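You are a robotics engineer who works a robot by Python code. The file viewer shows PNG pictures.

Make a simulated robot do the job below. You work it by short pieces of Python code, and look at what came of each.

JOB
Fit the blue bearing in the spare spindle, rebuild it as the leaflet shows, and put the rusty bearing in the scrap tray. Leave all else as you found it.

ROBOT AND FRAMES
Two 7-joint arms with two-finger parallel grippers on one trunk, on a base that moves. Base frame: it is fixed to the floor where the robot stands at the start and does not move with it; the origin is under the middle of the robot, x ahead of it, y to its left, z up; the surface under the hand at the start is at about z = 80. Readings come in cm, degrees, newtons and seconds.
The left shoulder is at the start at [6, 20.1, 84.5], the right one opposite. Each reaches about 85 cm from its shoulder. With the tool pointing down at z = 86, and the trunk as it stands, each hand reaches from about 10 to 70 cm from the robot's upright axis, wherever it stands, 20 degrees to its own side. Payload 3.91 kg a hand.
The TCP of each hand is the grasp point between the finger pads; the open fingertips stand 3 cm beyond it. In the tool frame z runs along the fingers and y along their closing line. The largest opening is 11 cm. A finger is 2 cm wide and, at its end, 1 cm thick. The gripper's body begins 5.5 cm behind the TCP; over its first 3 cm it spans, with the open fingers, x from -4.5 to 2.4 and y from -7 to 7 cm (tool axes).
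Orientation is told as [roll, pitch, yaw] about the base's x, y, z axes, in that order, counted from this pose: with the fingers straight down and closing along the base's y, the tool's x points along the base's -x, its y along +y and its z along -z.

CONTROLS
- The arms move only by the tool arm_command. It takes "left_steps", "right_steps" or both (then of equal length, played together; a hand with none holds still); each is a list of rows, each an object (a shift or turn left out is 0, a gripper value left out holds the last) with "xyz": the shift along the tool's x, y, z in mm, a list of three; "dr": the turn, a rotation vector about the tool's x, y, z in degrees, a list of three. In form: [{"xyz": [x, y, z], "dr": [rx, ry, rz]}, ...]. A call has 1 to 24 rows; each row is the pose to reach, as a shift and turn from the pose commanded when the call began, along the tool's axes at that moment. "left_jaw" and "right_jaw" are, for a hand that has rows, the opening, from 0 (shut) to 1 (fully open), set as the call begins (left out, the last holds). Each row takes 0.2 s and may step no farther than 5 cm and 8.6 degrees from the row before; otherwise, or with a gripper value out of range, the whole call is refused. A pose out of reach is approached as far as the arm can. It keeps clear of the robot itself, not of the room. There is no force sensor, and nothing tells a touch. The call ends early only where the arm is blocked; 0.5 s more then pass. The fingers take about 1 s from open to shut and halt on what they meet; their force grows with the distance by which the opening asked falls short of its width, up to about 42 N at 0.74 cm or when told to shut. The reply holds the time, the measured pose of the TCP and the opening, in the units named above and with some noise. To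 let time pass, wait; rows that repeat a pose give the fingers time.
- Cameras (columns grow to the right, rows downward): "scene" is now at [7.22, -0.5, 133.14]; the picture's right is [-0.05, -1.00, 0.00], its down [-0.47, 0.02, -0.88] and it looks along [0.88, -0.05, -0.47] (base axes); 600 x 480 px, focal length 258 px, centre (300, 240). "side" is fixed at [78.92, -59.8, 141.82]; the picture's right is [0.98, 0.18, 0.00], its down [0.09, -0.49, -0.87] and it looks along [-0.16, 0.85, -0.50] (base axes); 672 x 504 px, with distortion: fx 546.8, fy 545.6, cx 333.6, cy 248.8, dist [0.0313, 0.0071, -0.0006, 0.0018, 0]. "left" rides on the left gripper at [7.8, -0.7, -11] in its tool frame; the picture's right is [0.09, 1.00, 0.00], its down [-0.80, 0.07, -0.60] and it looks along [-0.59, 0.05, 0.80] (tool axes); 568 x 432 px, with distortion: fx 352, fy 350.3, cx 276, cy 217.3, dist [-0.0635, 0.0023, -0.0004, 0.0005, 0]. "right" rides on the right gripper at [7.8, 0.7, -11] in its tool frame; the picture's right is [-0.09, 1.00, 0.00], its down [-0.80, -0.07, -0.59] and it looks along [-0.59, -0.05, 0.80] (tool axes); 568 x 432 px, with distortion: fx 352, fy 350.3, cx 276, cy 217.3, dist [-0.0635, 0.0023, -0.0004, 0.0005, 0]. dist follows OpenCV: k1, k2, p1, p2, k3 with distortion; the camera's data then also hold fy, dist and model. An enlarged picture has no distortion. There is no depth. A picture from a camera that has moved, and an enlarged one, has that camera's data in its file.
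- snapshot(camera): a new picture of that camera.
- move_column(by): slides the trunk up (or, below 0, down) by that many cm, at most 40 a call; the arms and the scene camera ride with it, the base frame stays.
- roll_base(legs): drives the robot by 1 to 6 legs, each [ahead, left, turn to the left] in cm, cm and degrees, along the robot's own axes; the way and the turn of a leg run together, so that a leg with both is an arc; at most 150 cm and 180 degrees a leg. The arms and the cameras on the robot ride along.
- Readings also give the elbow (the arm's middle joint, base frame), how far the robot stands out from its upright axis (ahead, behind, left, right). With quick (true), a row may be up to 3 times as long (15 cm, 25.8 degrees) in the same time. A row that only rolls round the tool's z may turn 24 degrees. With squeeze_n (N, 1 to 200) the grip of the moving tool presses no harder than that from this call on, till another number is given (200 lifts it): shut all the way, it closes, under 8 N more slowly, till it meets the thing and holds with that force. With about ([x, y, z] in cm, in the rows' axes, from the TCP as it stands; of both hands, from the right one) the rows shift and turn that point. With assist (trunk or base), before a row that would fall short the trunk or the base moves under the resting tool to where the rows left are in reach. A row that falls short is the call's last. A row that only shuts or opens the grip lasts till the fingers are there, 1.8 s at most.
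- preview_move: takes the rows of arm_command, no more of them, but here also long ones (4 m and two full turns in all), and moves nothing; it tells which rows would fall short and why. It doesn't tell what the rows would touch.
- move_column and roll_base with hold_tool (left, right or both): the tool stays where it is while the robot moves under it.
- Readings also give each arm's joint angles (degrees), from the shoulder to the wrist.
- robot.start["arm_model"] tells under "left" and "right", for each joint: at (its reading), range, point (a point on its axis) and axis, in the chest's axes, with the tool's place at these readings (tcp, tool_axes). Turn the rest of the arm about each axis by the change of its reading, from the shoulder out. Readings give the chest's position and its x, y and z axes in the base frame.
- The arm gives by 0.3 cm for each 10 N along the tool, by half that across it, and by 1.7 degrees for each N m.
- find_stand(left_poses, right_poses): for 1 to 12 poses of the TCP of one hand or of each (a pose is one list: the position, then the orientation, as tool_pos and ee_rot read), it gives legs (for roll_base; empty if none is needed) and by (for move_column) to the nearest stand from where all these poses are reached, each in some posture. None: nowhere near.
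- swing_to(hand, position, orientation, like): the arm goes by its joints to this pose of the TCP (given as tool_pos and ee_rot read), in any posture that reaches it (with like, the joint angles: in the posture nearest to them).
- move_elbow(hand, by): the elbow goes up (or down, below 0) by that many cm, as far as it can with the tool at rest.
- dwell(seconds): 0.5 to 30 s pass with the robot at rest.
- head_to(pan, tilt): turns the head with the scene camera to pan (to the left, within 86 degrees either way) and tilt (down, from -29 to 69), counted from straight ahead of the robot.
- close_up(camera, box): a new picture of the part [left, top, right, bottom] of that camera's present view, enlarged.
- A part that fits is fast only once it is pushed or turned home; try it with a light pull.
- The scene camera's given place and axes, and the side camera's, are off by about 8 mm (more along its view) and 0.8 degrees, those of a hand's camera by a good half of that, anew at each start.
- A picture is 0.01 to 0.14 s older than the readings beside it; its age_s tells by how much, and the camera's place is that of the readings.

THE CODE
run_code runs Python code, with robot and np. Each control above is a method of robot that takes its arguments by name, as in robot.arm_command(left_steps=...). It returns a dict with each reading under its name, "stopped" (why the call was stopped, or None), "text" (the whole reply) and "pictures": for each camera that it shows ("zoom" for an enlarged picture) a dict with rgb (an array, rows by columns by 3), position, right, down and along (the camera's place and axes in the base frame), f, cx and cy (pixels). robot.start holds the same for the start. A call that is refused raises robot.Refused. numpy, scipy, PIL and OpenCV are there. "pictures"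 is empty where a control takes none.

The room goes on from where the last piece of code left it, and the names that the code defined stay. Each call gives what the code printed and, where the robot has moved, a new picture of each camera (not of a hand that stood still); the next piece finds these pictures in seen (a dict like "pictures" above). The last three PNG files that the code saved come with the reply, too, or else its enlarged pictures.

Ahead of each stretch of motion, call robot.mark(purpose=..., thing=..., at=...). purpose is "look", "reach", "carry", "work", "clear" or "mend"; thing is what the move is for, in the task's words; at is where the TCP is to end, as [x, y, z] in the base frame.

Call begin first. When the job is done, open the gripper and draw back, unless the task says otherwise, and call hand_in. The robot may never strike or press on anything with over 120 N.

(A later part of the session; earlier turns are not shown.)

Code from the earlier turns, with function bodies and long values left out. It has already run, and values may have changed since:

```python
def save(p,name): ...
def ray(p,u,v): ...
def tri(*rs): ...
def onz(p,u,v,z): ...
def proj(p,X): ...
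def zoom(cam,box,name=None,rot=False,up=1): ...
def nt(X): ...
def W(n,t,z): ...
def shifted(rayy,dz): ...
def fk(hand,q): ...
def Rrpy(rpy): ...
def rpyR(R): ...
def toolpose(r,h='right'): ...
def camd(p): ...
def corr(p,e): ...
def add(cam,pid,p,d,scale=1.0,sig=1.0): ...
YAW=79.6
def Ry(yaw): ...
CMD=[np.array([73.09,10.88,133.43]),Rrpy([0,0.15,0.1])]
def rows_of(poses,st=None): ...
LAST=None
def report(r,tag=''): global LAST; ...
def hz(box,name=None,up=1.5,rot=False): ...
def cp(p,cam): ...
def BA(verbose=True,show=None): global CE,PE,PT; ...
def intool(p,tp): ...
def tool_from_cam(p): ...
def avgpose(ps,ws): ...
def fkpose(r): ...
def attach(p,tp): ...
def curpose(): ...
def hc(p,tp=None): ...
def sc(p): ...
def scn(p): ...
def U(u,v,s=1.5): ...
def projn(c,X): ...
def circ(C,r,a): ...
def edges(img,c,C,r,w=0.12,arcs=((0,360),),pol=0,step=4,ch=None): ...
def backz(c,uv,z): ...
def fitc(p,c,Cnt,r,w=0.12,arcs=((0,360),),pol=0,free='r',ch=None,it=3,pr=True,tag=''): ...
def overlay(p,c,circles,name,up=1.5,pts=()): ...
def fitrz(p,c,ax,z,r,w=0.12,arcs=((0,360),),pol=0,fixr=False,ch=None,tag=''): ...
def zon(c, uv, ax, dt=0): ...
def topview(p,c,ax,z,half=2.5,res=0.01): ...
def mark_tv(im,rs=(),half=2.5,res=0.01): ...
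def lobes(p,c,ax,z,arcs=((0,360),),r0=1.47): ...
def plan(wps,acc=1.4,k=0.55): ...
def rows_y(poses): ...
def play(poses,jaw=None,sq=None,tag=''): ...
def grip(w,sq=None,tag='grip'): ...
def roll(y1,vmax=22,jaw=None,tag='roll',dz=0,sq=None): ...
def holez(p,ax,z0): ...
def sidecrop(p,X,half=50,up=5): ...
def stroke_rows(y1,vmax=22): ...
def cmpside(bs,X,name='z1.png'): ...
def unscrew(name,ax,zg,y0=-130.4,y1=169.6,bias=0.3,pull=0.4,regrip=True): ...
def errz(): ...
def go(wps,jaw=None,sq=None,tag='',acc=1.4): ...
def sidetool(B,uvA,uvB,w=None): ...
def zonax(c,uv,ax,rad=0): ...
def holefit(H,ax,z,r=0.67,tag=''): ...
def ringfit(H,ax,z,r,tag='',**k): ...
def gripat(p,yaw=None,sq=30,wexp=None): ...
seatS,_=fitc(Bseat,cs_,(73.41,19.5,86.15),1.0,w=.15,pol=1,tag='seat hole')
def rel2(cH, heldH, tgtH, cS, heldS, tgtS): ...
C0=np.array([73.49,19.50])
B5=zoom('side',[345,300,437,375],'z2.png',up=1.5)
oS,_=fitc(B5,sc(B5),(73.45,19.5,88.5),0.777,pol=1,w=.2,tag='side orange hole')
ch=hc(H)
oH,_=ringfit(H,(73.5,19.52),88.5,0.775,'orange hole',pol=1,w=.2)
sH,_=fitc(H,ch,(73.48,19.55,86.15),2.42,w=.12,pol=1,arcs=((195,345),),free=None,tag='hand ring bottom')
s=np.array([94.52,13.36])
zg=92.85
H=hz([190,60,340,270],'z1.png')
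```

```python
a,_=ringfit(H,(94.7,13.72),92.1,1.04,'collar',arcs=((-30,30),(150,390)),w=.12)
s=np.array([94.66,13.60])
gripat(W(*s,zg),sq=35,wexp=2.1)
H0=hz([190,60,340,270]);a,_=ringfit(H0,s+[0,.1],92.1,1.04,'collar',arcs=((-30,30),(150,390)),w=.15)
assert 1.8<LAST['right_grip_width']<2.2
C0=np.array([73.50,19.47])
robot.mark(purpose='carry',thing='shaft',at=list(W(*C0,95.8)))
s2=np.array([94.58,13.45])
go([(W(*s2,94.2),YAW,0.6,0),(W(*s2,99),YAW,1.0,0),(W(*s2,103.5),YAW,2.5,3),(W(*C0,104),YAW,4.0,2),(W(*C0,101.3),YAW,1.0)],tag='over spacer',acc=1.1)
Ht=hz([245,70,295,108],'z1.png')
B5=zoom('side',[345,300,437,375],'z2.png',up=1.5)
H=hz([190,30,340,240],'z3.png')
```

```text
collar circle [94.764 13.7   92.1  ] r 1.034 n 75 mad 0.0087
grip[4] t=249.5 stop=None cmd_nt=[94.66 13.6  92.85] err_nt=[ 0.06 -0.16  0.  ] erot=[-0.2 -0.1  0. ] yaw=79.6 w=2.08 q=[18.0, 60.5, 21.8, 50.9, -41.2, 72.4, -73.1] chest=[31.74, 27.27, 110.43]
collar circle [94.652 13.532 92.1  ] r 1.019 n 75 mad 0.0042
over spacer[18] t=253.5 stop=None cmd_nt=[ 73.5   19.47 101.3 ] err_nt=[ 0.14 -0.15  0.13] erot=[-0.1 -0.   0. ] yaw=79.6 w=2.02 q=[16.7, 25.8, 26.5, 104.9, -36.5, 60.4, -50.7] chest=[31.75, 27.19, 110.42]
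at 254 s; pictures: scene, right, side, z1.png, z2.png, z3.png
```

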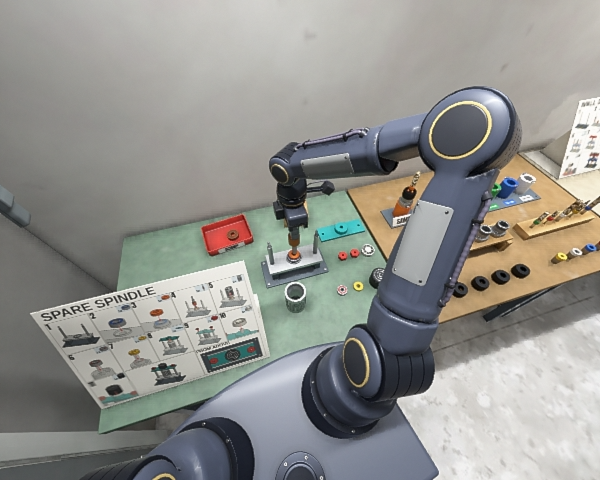

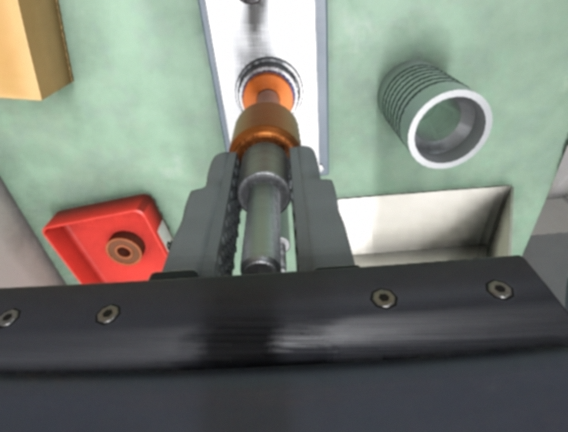

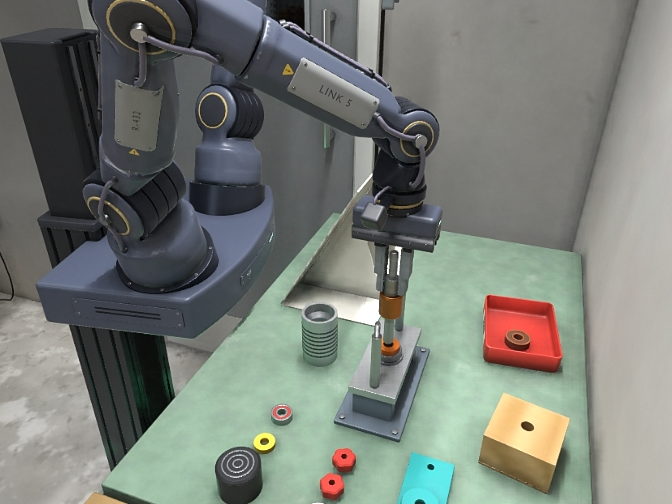

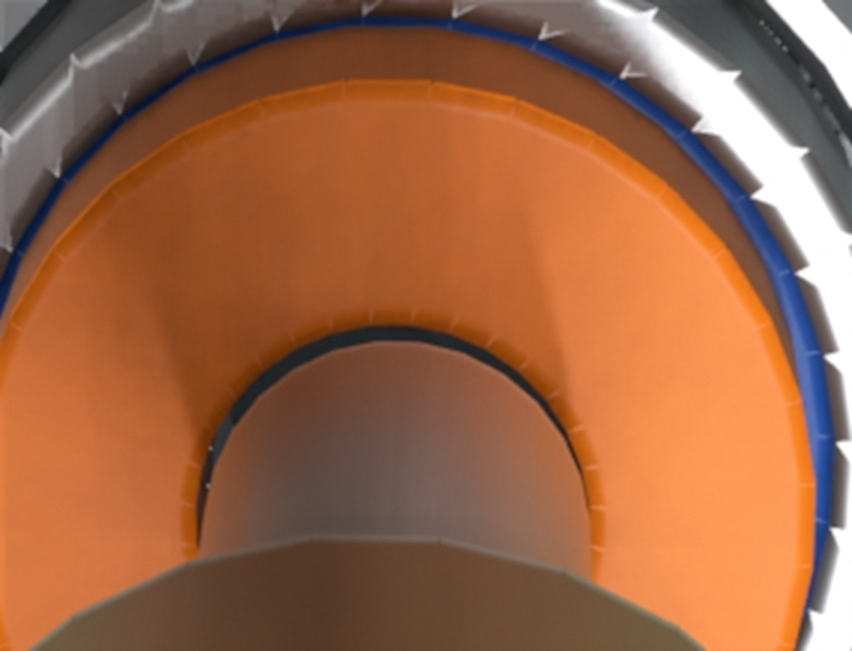

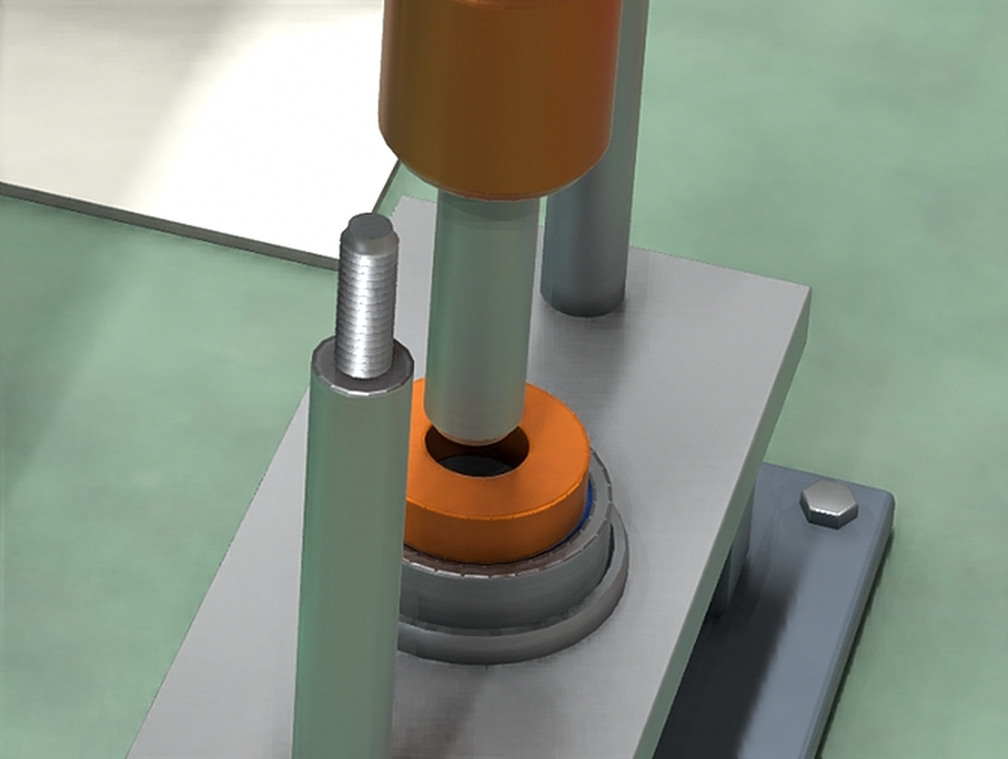

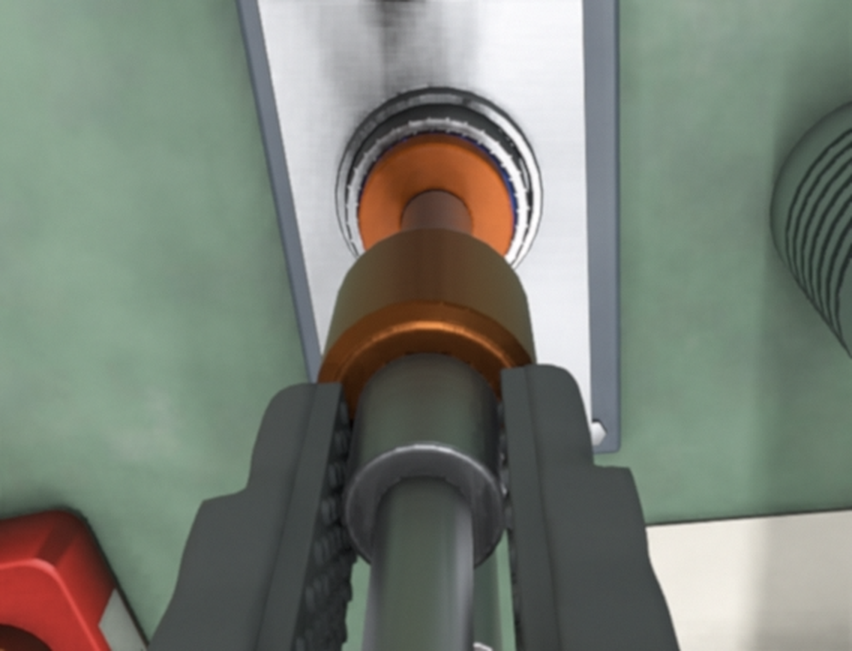

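```python
ch=hc(Ht)
tH,_=fitc(Ht,ch,(73.5,19.4,89.3),0.75,w=.05,arcs=((215,325),),pol=-1,free=None,tag='tip')
oH,_=fitc(Ht,ch,(73.5,19.6,88.39),1.69,w=.15,arcs=((200,340),),free=None,pol=0,tag='orange outer')
oH2,_=fitc(Ht,ch,(73.5,19.6,88.39),0.775,w=.06,arcs=((215,325),),free=None,pol=1,tag='orange hole')
overlay(Ht,ch,[(tH,.75),(oH,1.69),(oH2,.775)],'z1.png')
c=sc(B5)
tS,_=fitc(B5,c,(73.4,19.3,89.25),0.75,w=.15,arcs=((190,330),),free=None,tag='side tip')
oS,_=fitc(B5,c,(73.47,19.46,88.39),0.76,pol=1,w=.08,arcs=((190,350),),free=None,tag='side orange hole')
overlay(B5,c,[(tS,.75),(oS,.76)],'z2.png')
rel2(ch,tH,oH2,c,tS,oS)
ringfit(H,(73.5,19.4),101.3-0.75,1.03,'collar',arcs=((-30,30),(150,390)),w=.15)
```

```text
tip circle [73.49 19.38 89.3 ] r 0.75 n 28 mad 0.0011
orange outer circle [73.541 19.594 88.39 ] r 1.69 n 32 mad 0.0021
orange hole circle [73.542 19.603 88.39 ] r 0.775 n 28 mad 0.0018
side tip circle [73.435 19.233 89.25 ] r 0.75 n 35 mad 0.0039
side orange hole circle [73.457 19.464 88.39 ] r 0.76 n 40 mad 0.0056
held z 89.223 offset hand [-0.048 -0.198] side [-0.03  -0.198]
collar circle [ 73.488  19.405 100.55 ] r 1.02 n 75 mad 0.0048
at 254 s; pictures: z1.png, z2.png
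```

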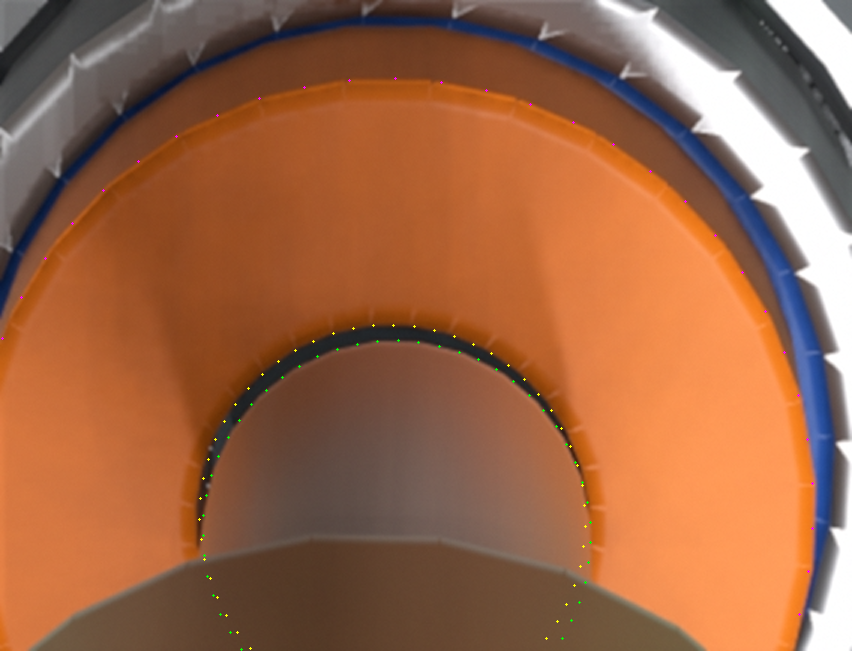

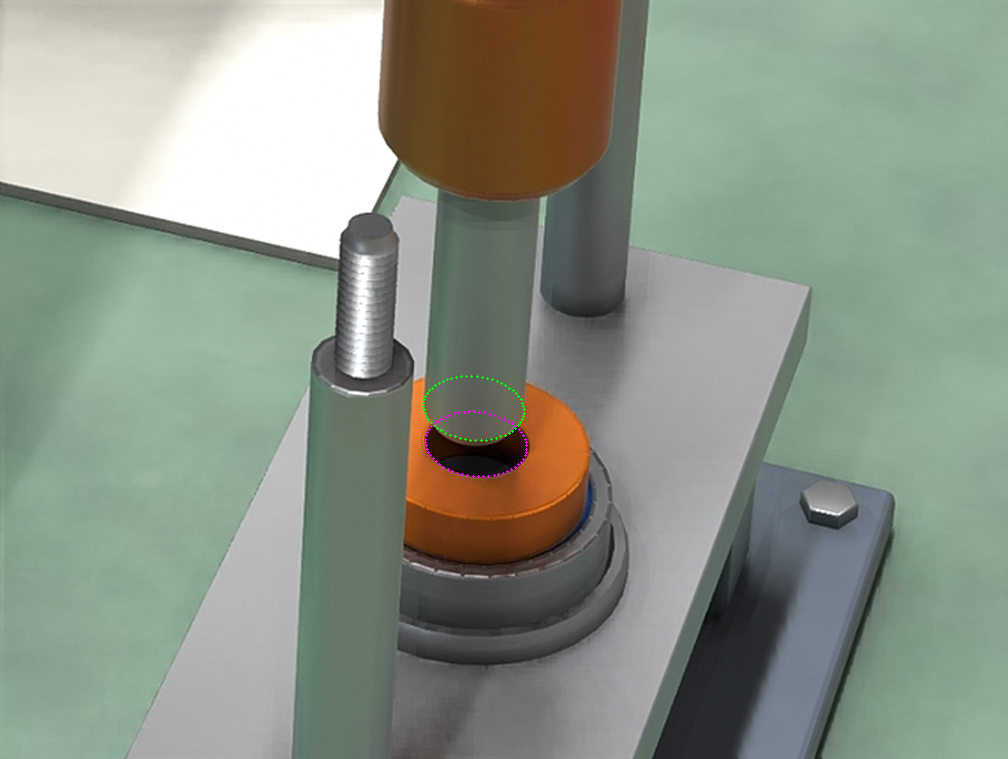

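```python
C0=np.array([73.51,19.65])
go([(W(*C0,101.1),YAW,0.2),(W(*C0,99.95),YAW,0.3)],tag='enter')
B5=zoom('side',[345,300,437,375],'z1.png',up=1.5)
if errz()<0.3:
    go([(W(*C0,98.9),YAW,0.35)],tag='enter2')
    if errz()<0.3:
        go([(W(*C0,96.2),YAW,0.7),(W(*C0,95.6),YAW,0.3)],tag='home')
B6=zoom('side',[345,270,447,375],'z2.png',up=1.5)
```

```text
enter[6] t=255.2 stop=None cmd_nt=[73.51 19.65 99.95] err_nt=[-0.01 -0.11  0.14] erot=[-0.1 -0.   0. ] yaw=79.6 w=2.02 q=[16.3, 27.5, 25.7, 105.6, -37.9, 58.4, -49.5] chest=[31.75, 27.19, 110.42]
enter2[4] t=256.6 stop=None cmd_nt=[73.51 19.65 98.9 ] err_nt=[ 0.02 -0.    0.15] erot=[-0.1  0.2  0.1] yaw=79.7 w=2.02 q=[16.3, 28.6, 25.1, 106.0, -38.8, 57.0, -48.8] chest=[31.75, 27.19, 110.42]
home[6] t=258.1 stop=None cmd_nt=[73.51 19.65 95.6 ] err_nt=[-0.1  -0.14  0.42] erot=[ 0.1 -0.1 -0.1] yaw=79.5 w=2.02 q=[16.3, 31.9, 22.8, 107.7, -42.0, 52.1, -46.6] chest=[31.71, 27.22, 110.44]
at 258 s; pictures: scene, right, side, z1.png, z2.png
```

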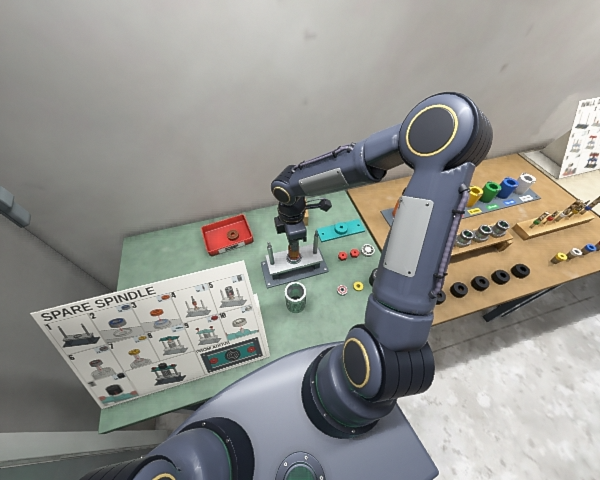

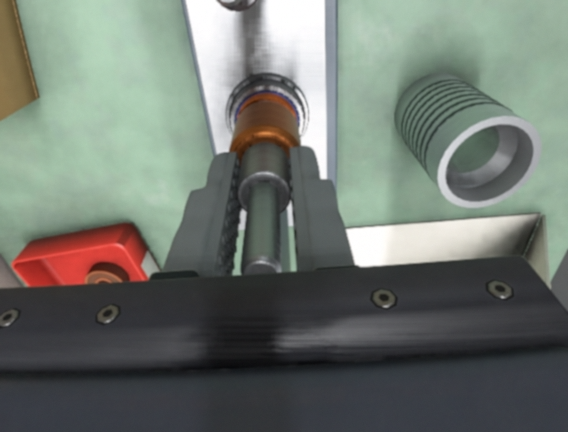

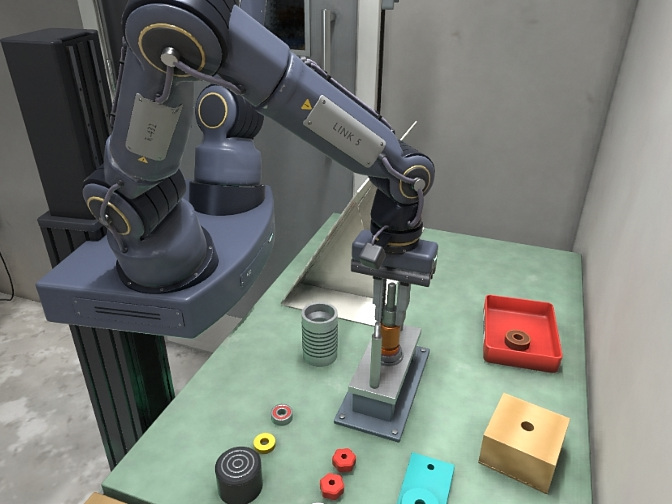

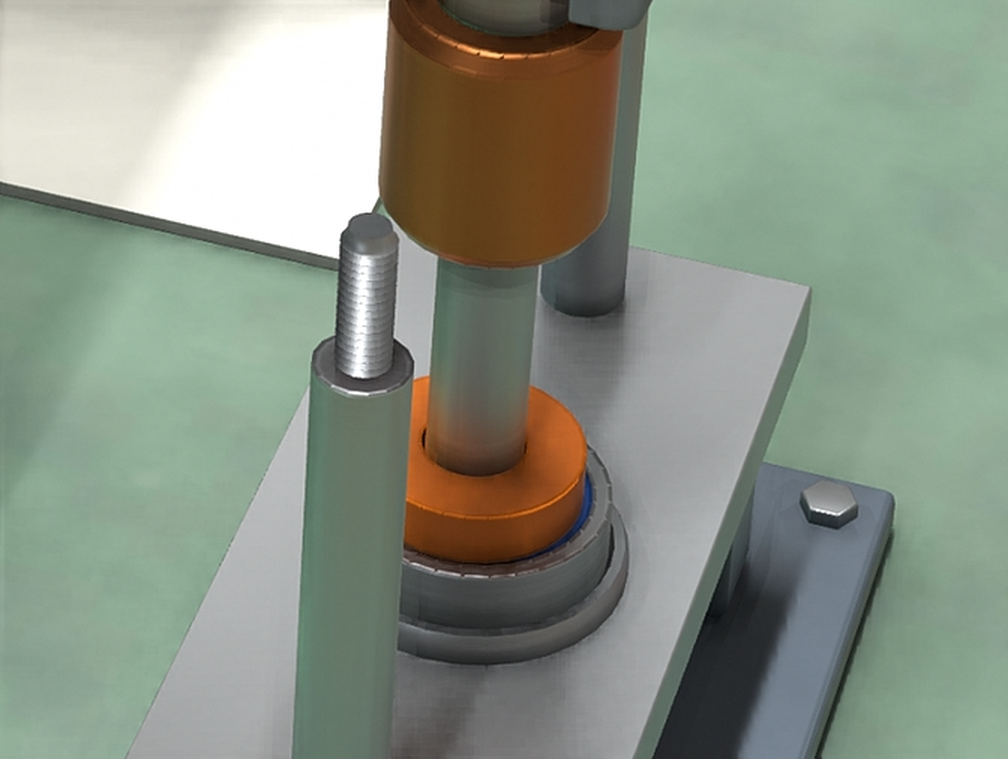

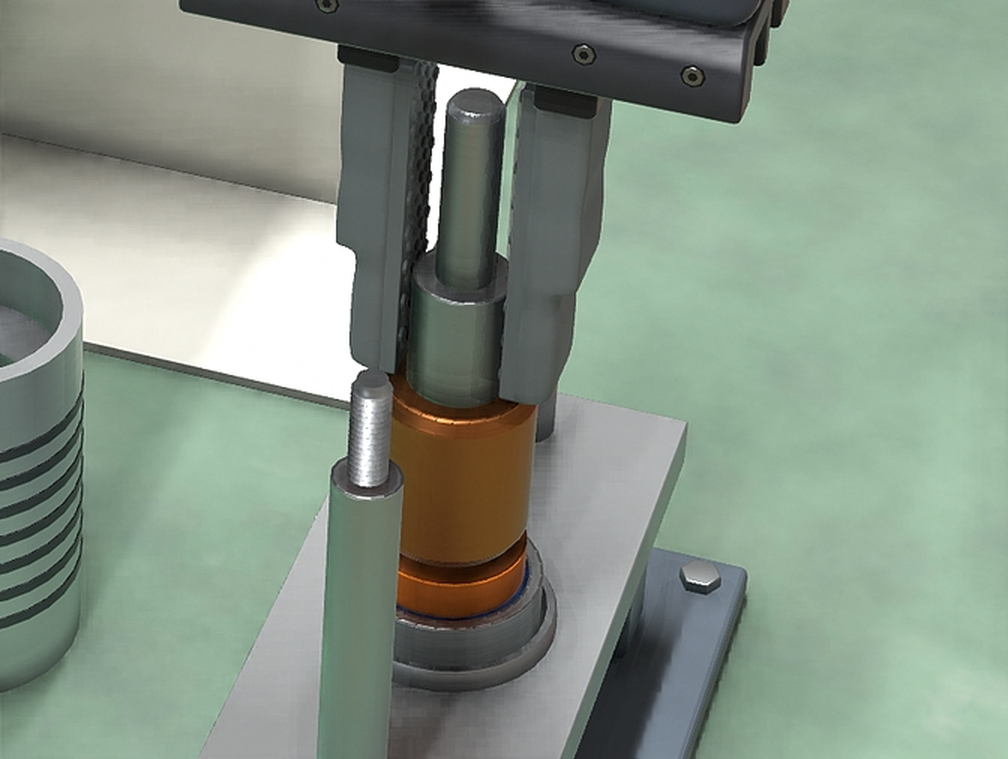

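```python
fitc(B6,sc(B6),(73.45,19.47,99.32),0.46,w=.1,tag='side shaft flat')
robot.mark(purpose='clear',thing='shaft',at=list(W(*C0,104)))
grip(7.2,tag='open')
s=np.array([60.98,22.47]);zg=89.25
robot.mark(purpose='reach',thing='ribbed housing',at=list(W(*s,zg)))
go([(W(*C0,104.5),YAW,3.0,2.5),(W(*s,103),YAW,4.0,4),(W(*s,zg),YAW,2.5)],tag='at housing')
H=hz([170,100,360,270],'z1.png')
a,_=ringfit(H,s,88.97,2.5,'housing in',arcs=((-30,30),(150,390)),w=.2);ringfit(H,a[:2],88.97,2.95,'housing out',arcs=((-30,30),(150,390)))
B6=zoom('side',[345,270,447,375],'z2.png',up=1.5)
SHT,_=fitc(B6,sc(B6),(73.45,19.47,99.32),0.46,w=.1,tag='side shaft flat')
```

```text
side shaft flat circle [73.419 19.434 99.32 ] r 0.47 n 89 mad 0.0061
open[1] t=259.0 stop=None cmd_nt=[73.51 19.65 95.6 ] err_nt=[-0.11 -0.13  0.08] erot=[ 0.1 -0.1 -0.2] yaw=79.4 w=7.18 q=[16.3, 32.1, 22.7, 107.8, -42.2, 51.8, -46.5] chest=[31.73, 27.2, 110.42]
at housing[13] t=262.1 stop=None cmd_nt=[60.98 22.47 89.25] err_nt=[-0.04 -0.13  0.15] erot=[ 0.1 -0.  -0.2] yaw=79.4 w=7.18 q=[7.6, 34.4, 17.3, 132.1, -62.1, 34.0, -14.1] chest=[31.86, 27.08, 110.43]
housing in circle [60.976 22.454 88.97 ] r 2.486 n 75 mad 0.0028
housing out circle [60.976 22.456 88.97 ] r 2.939 n 75 mad 0.0032
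side shaft flat circle [73.379 19.47  99.32 ] r 0.447 n 90 mad 0.0088
at 262 s; pictures: scene, right, side, z1.png, z2.png
```

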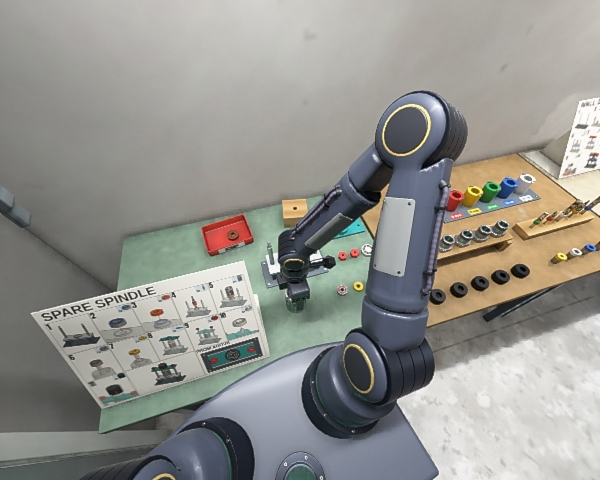

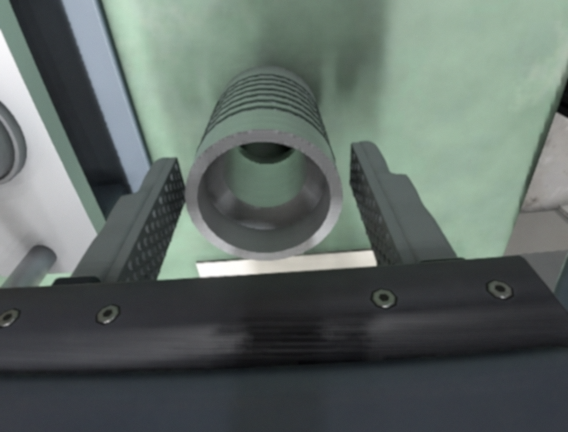

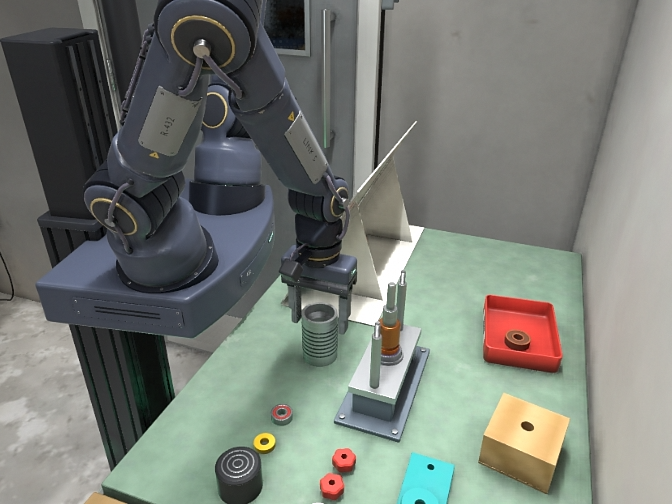

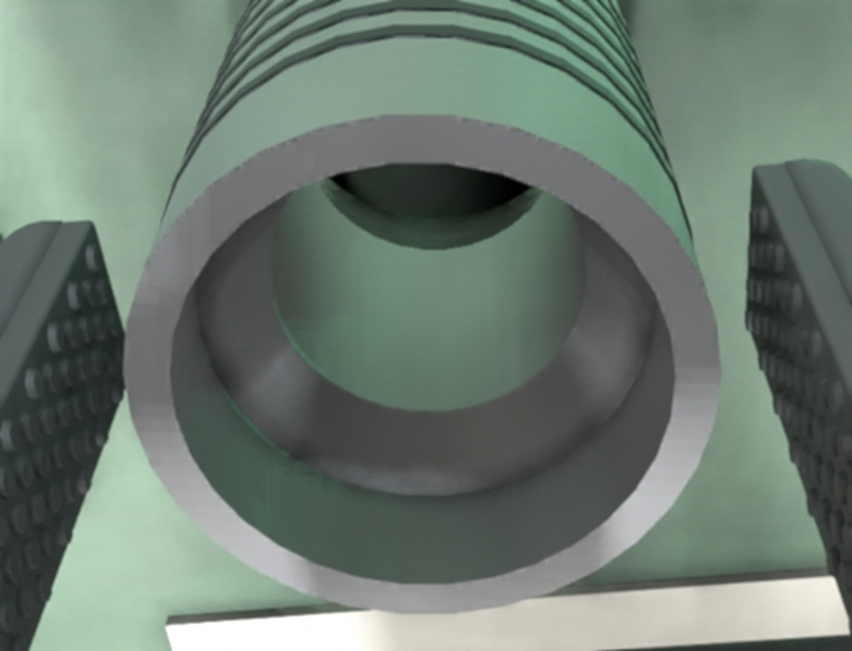

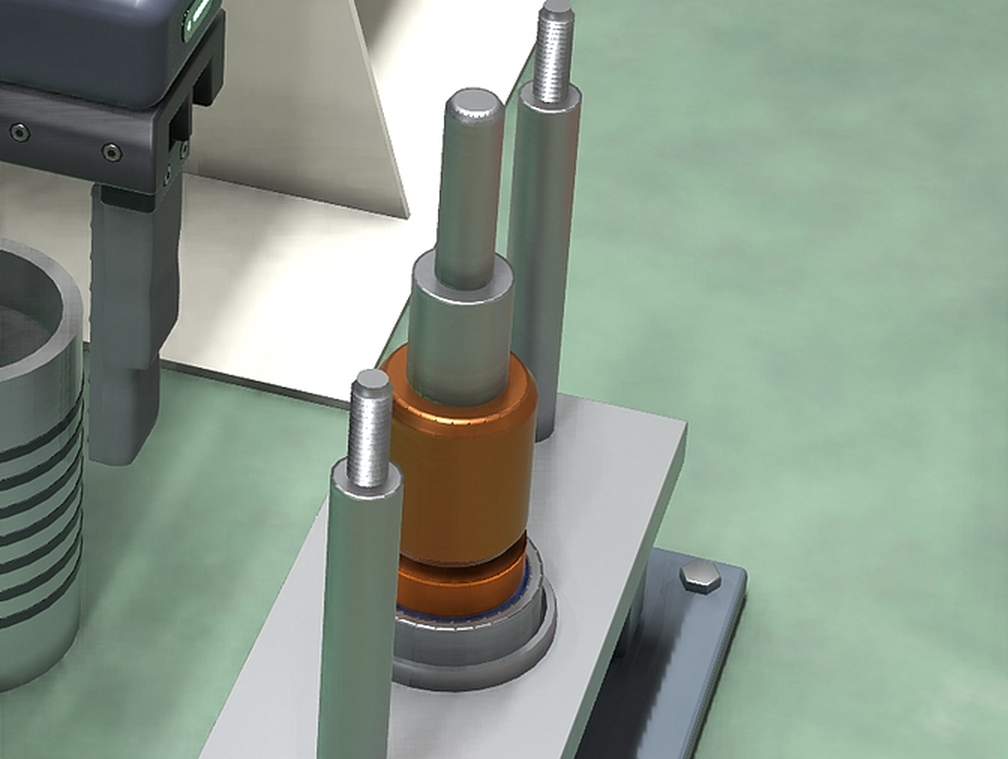

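```python
grip(0,sq=35)
H0=hz([170,100,360,270]);ringfit(H0,s,88.97,2.5,'housing held',arcs=((-30,30),(150,390)),w=.15)
assert 5.6<LAST['right_grip_width']<6.1
C0=np.array([73.50,19.58])
robot.mark(purpose='carry',thing='ribbed housing',at=list(W(*C0,95.4)))
go([(W(*s,110.5),YAW,3.8,4.5),(W(*C0,112),YAW,3.5,2.2),(W(*C0,104),YAW,2.2,0),(W(*C0,100.2),YAW,1.2)],tag='over shaft',acc=1.1)
H=hz([170,40,360,270],'z1.png')
B5=zoom('side',[335,265,455,385],'z2.png',up=1.5)
zt=100.2-0.3
hH,_=ringfit(H,C0,zt,2.5,'housing in',arcs=((-30,30),(150,390)),w=.15)
tH,_=ringfit(H,C0,99.32,0.455,'shaft flat',w=.15)
c=sc(B5)
hS,_=fitc(B5,c,(73.42,19.47,zt),2.483,w=.2,arcs=((-60,40),(130,330)),tag='side housing inner')
tS,_=fitc(B5,c,(73.4,19.47,99.32),0.45,w=.12,tag='side shaft flat')
rel2(hc(H),hH,tH,c,hS,tS)
```

```text
grip[1] t=263.0 stop=None cmd_nt=[60.98 22.47 89.25] err_nt=[-0.05 -0.16  0.2 ] erot=[ 0.   0.2 -0.1] yaw=79.5 w=5.87 q=[7.7, 34.3, 17.5, 132.0, -61.8, 34.2, -14.4] chest=[31.85, 27.06, 110.43]
housing held circle [60.972 22.494 88.97 ] r 2.487 n 75 mad 0.0029
over shaft[18] t=267.0 stop=None cmd_nt=[ 73.5   19.58 100.2 ] err_nt=[0.04 0.03 0.04] erot=[ 0.   0.3 -0. ] yaw=79.6 w=5.87 q=[17.0, 27.4, 26.8, 105.4, -37.9, 59.2, -49.4] chest=[31.92, 27.16, 110.3]
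housing in circle [73.496 19.611 99.9  ] r 2.491 n 75 mad 0.0047
shaft flat circle [73.416 19.473 99.32 ] r 0.433 n 90 mad 0.0125
side housing inner circle [73.475 19.591 99.9  ] r 2.483 n 75 mad 0.0037
side shaft flat circle [73.402 19.402 99.32 ] r 0.499 n 90 mad 0.0108
held z 99.961 offset hand [0.074 0.097] side [0.095 0.097]
at 267 s; pictures: scene, right, side, z1.png, z2.png
```

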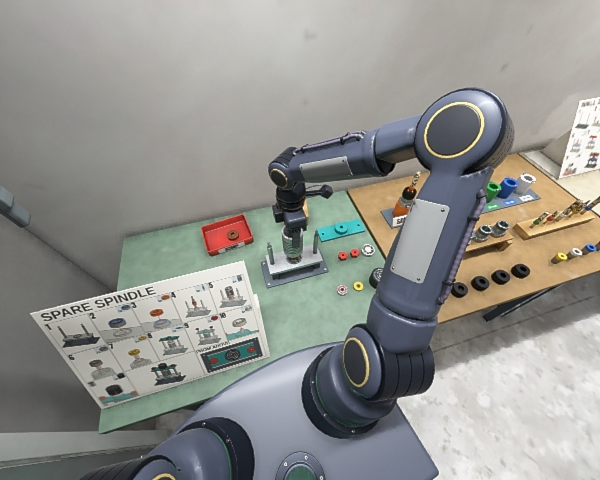

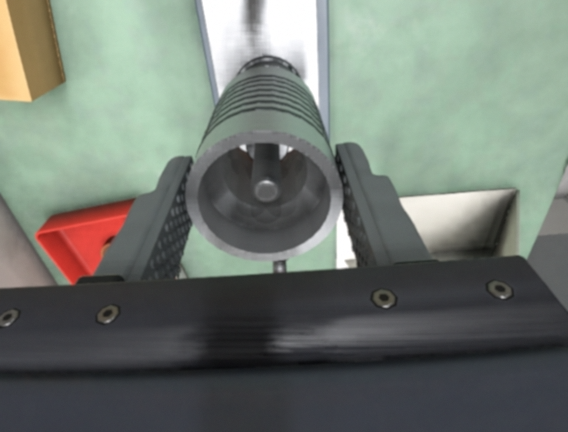

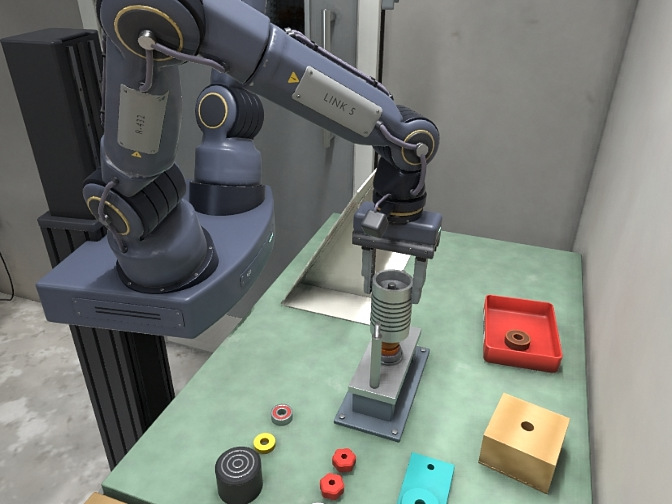

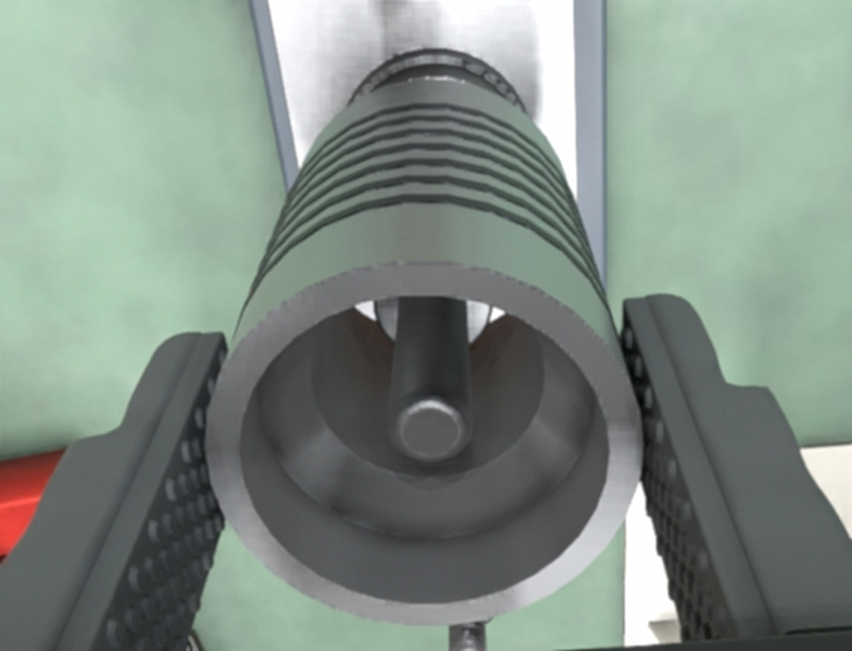

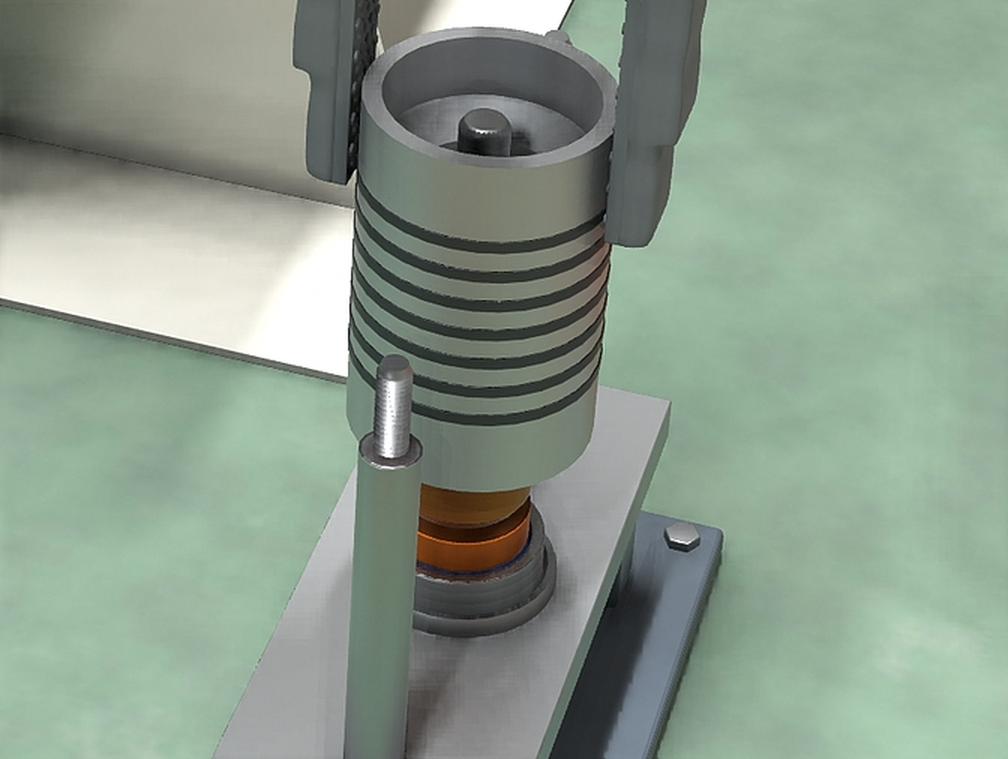

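```python
fitc(B5,c,(73.48,19.53,90.96),2.93,w=.15,arcs=((-95,-10),),free=None,tag='side housing bottom')
C0=np.array([73.44,19.52])
go([(W(*C0,99.7),YAW,0.4),(W(*C0,96.2),YAW,0.6)],tag='down')
H=hz([170,40,360,270],'z1.png')
B5=zoom('side',[335,265,455,385],'z2.png',up=1.5);c=sc(B5)
hS,_=fitc(B5,c,(73.42,19.47,95.96),2.483,w=.2,arcs=((-60,40),(130,330)),tag='side housing inner')
fitc(B5,c,(73.42,19.47,86.96),2.93,w=.15,arcs=((-95,-10),),free=None,tag='side housing bottom')
hH,_=ringfit(H,C0,95.9,2.5,'housing in',arcs=((-30,30),(150,390)),w=.15)
tH,_=ringfit(H,C0,95.1,1.03,'collar',w=.15,arcs=((-30,30),(150,390)))
```

```text
side housing bottom circle [73.474 19.539 90.96 ] r 2.93 n 22 mad 0.0029
down[8] t=268.9 stop=None cmd_nt=[73.44 19.52 96.2 ] err_nt=[ 0.16 -0.18  0.09] erot=[ 0.   0.3 -0.1] yaw=79.5 w=5.87 q=[17.1, 31.6, 24.0, 107.3, -41.8, 53.4, -47.0] chest=[31.92, 27.16, 110.3]
side housing inner circle [73.497 19.511 95.96 ] r 2.486 n 75 mad 0.0041
side housing bottom circle [73.497 19.504 86.96 ] r 2.93 n 22 mad 0.0049
housing in circle [73.436 19.553 95.9  ] r 2.49 n 75 mad 0.0036
collar circle [73.321 19.515 95.1  ] r 1.007 n 75 mad 0.0054
at 269 s; pictures: scene, right, side, z1.png, z2.png
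```

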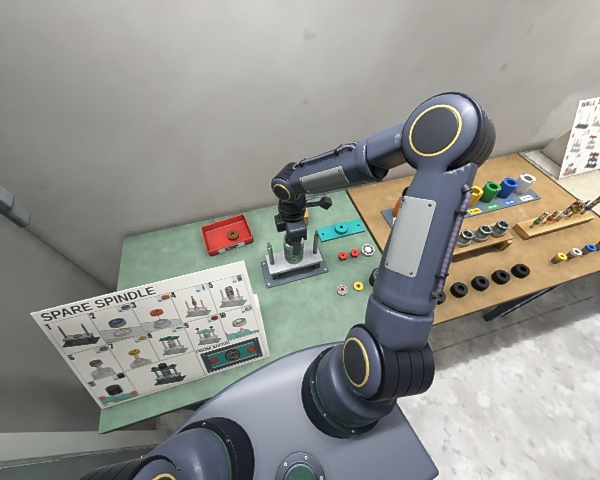

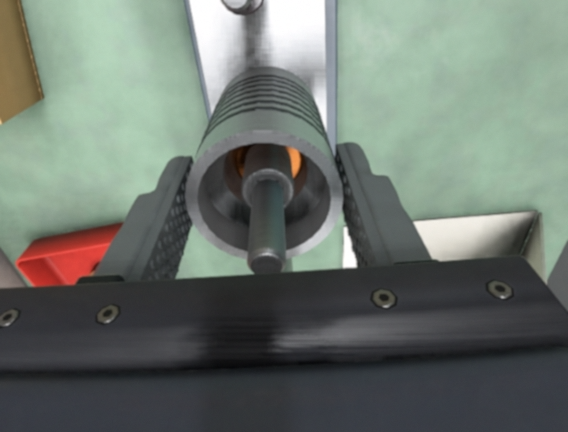

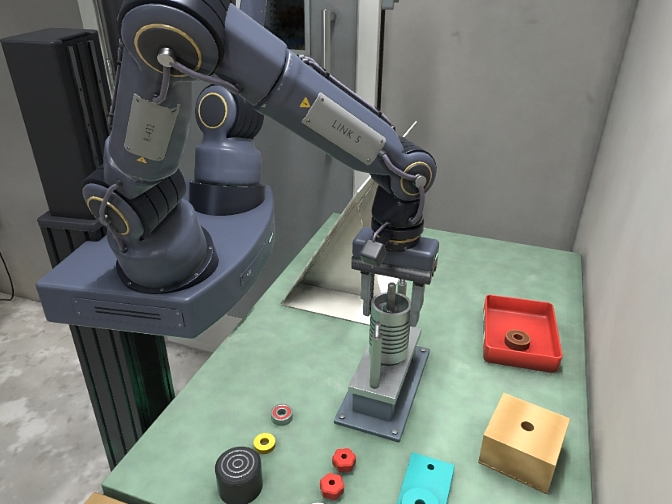

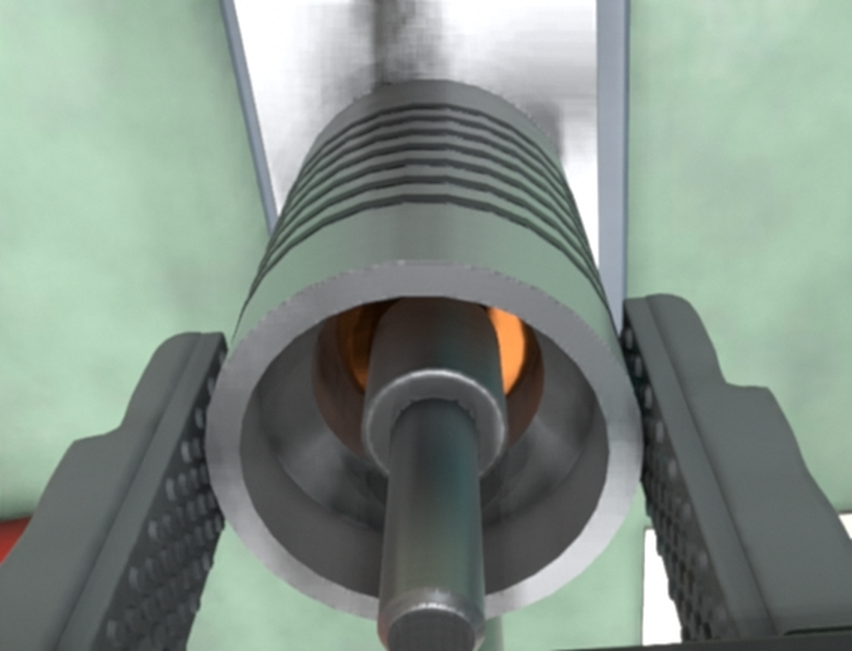

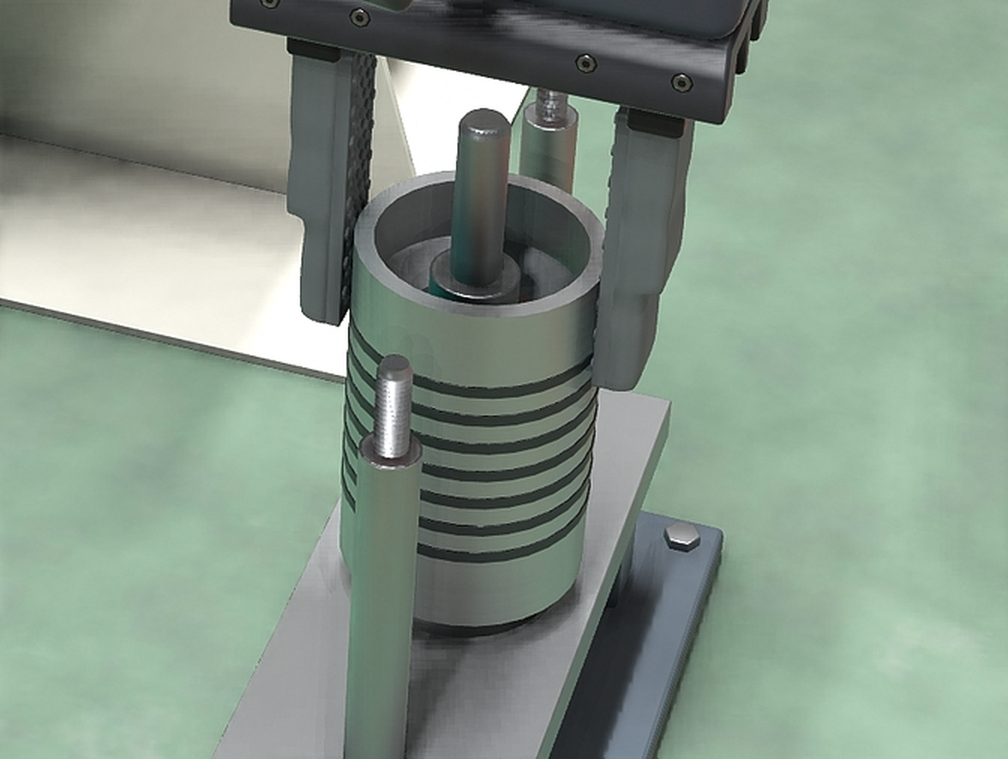

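```python
C0=np.array([73.36,19.51])
go([(W(*C0,96.05),YAW,0.2),(W(*C0,95.12),YAW,0.25)],tag='seat housing')
B5=zoom('side',[335,265,455,385],'z2.png',up=1.5);c=sc(B5)
hS,_=fitc(B5,c,(73.42,19.47,95.15),2.483,w=.2,arcs=((-60,40),(130,330)),tag='side housing inner')
fitc(B5,c,(73.42,19.47,86.15),2.93,w=.15,arcs=((-95,-10),),free=None,tag='side housing bottom')
```

```text
seat housing[5] t=270.1 stop=None cmd_nt=[73.36 19.51 95.12] err_nt=[ 0.02 -0.23  0.9 ] erot=[ 0.1  0.1 -0.1] yaw=79.5 w=5.87 q=[17.2, 31.9, 23.7, 107.4, -42.2, 52.8, -46.8] chest=[31.69, 27.24, 110.42]
side housing inner circle [73.451 19.57  95.15 ] r 2.53 n 62 mad 0.0285
side housing bottom circle [73.459 19.416 86.15 ] r 2.93 n 22 mad 0.0081
at 270 s; pictures: scene, side, z2.png
```

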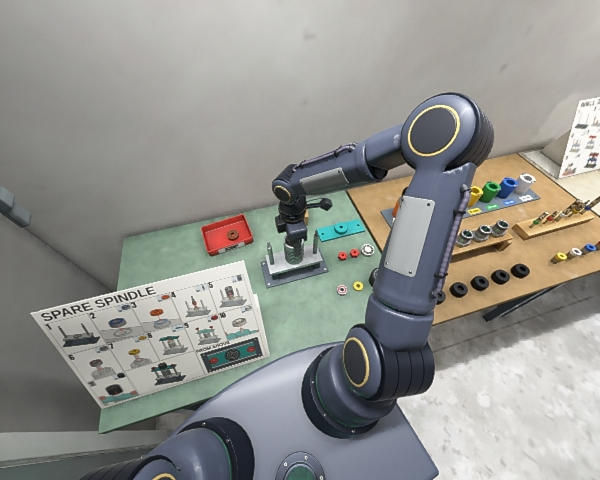

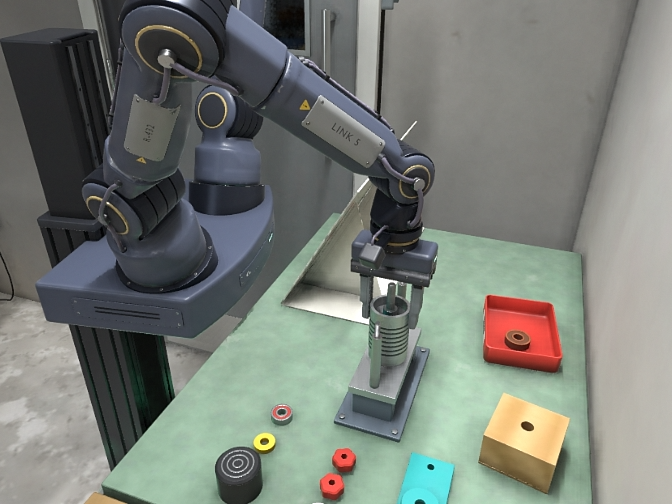

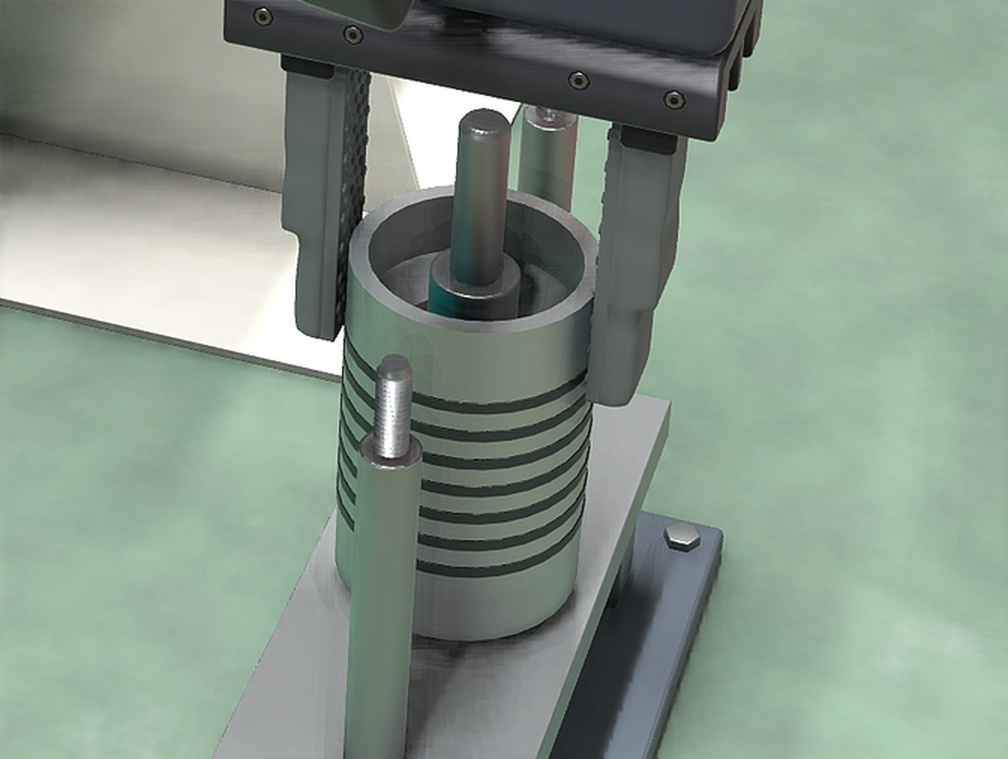

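```python
B6=zoom('side',[355,325,425,378],'z1.png',up=1.5);c6=sc(B6)
hS,_=fitc(B5,c,(73.42,19.47,95.55),2.483,w=.15,arcs=((-60,40),(130,330)),tag='side housing inner')
bS,_=fitc(B6,c6,(73.42,19.47,86.55),2.93,w=.15,arcs=((-100,-5),),free=None,pol=-1,tag='side housing bottom')
overlay(B6,c6,[(bS,2.93)],'z1.png')
H=hz([170,40,360,270],'z2.png')
tp=(CMD[0]+np.array([0,0,0.82]),CMD[1]);ch=hc(H,tp)
hH,_=fitc(H,ch,(73.36,19.54,95.55),2.49,arcs=((-30,30),(150,390)),w=.15,tag='housing in')
tH,_=fitc(H,ch,(73.3,19.55,95.1),1.01,w=.15,arcs=((-30,30),(150,390)),tag='collar')
cS,_=fitc(B5,c,(73.4,19.47,95.1),1.01,w=.1,arcs=((-60,40),(140,330)),tag='side collar')
rel2(ch,hH,tH,c,hS,cS)
print('seat',seatS)
```

```text
side housing inner circle [73.404 19.431 95.55 ] r 2.487 n 75 mad 0.0051
side housing bottom circle [73.424 19.445 86.55 ] r 2.93 n 23 mad 0.0037
housing in circle [73.354 19.524 95.55 ] r 2.483 n 75 mad 0.003
collar circle [73.328 19.614 95.1  ] r 1.032 n 75 mad 0.0067
side collar circle [73.396 19.467 95.1  ] r 1.051 n 73 mad 0.0089
held z 95.627 offset hand [ 0.019 -0.141] side [ 0.032 -0.141]
seat [73.44 19.48 86.15]
at 270 s; pictures: z1.png, z2.png
```

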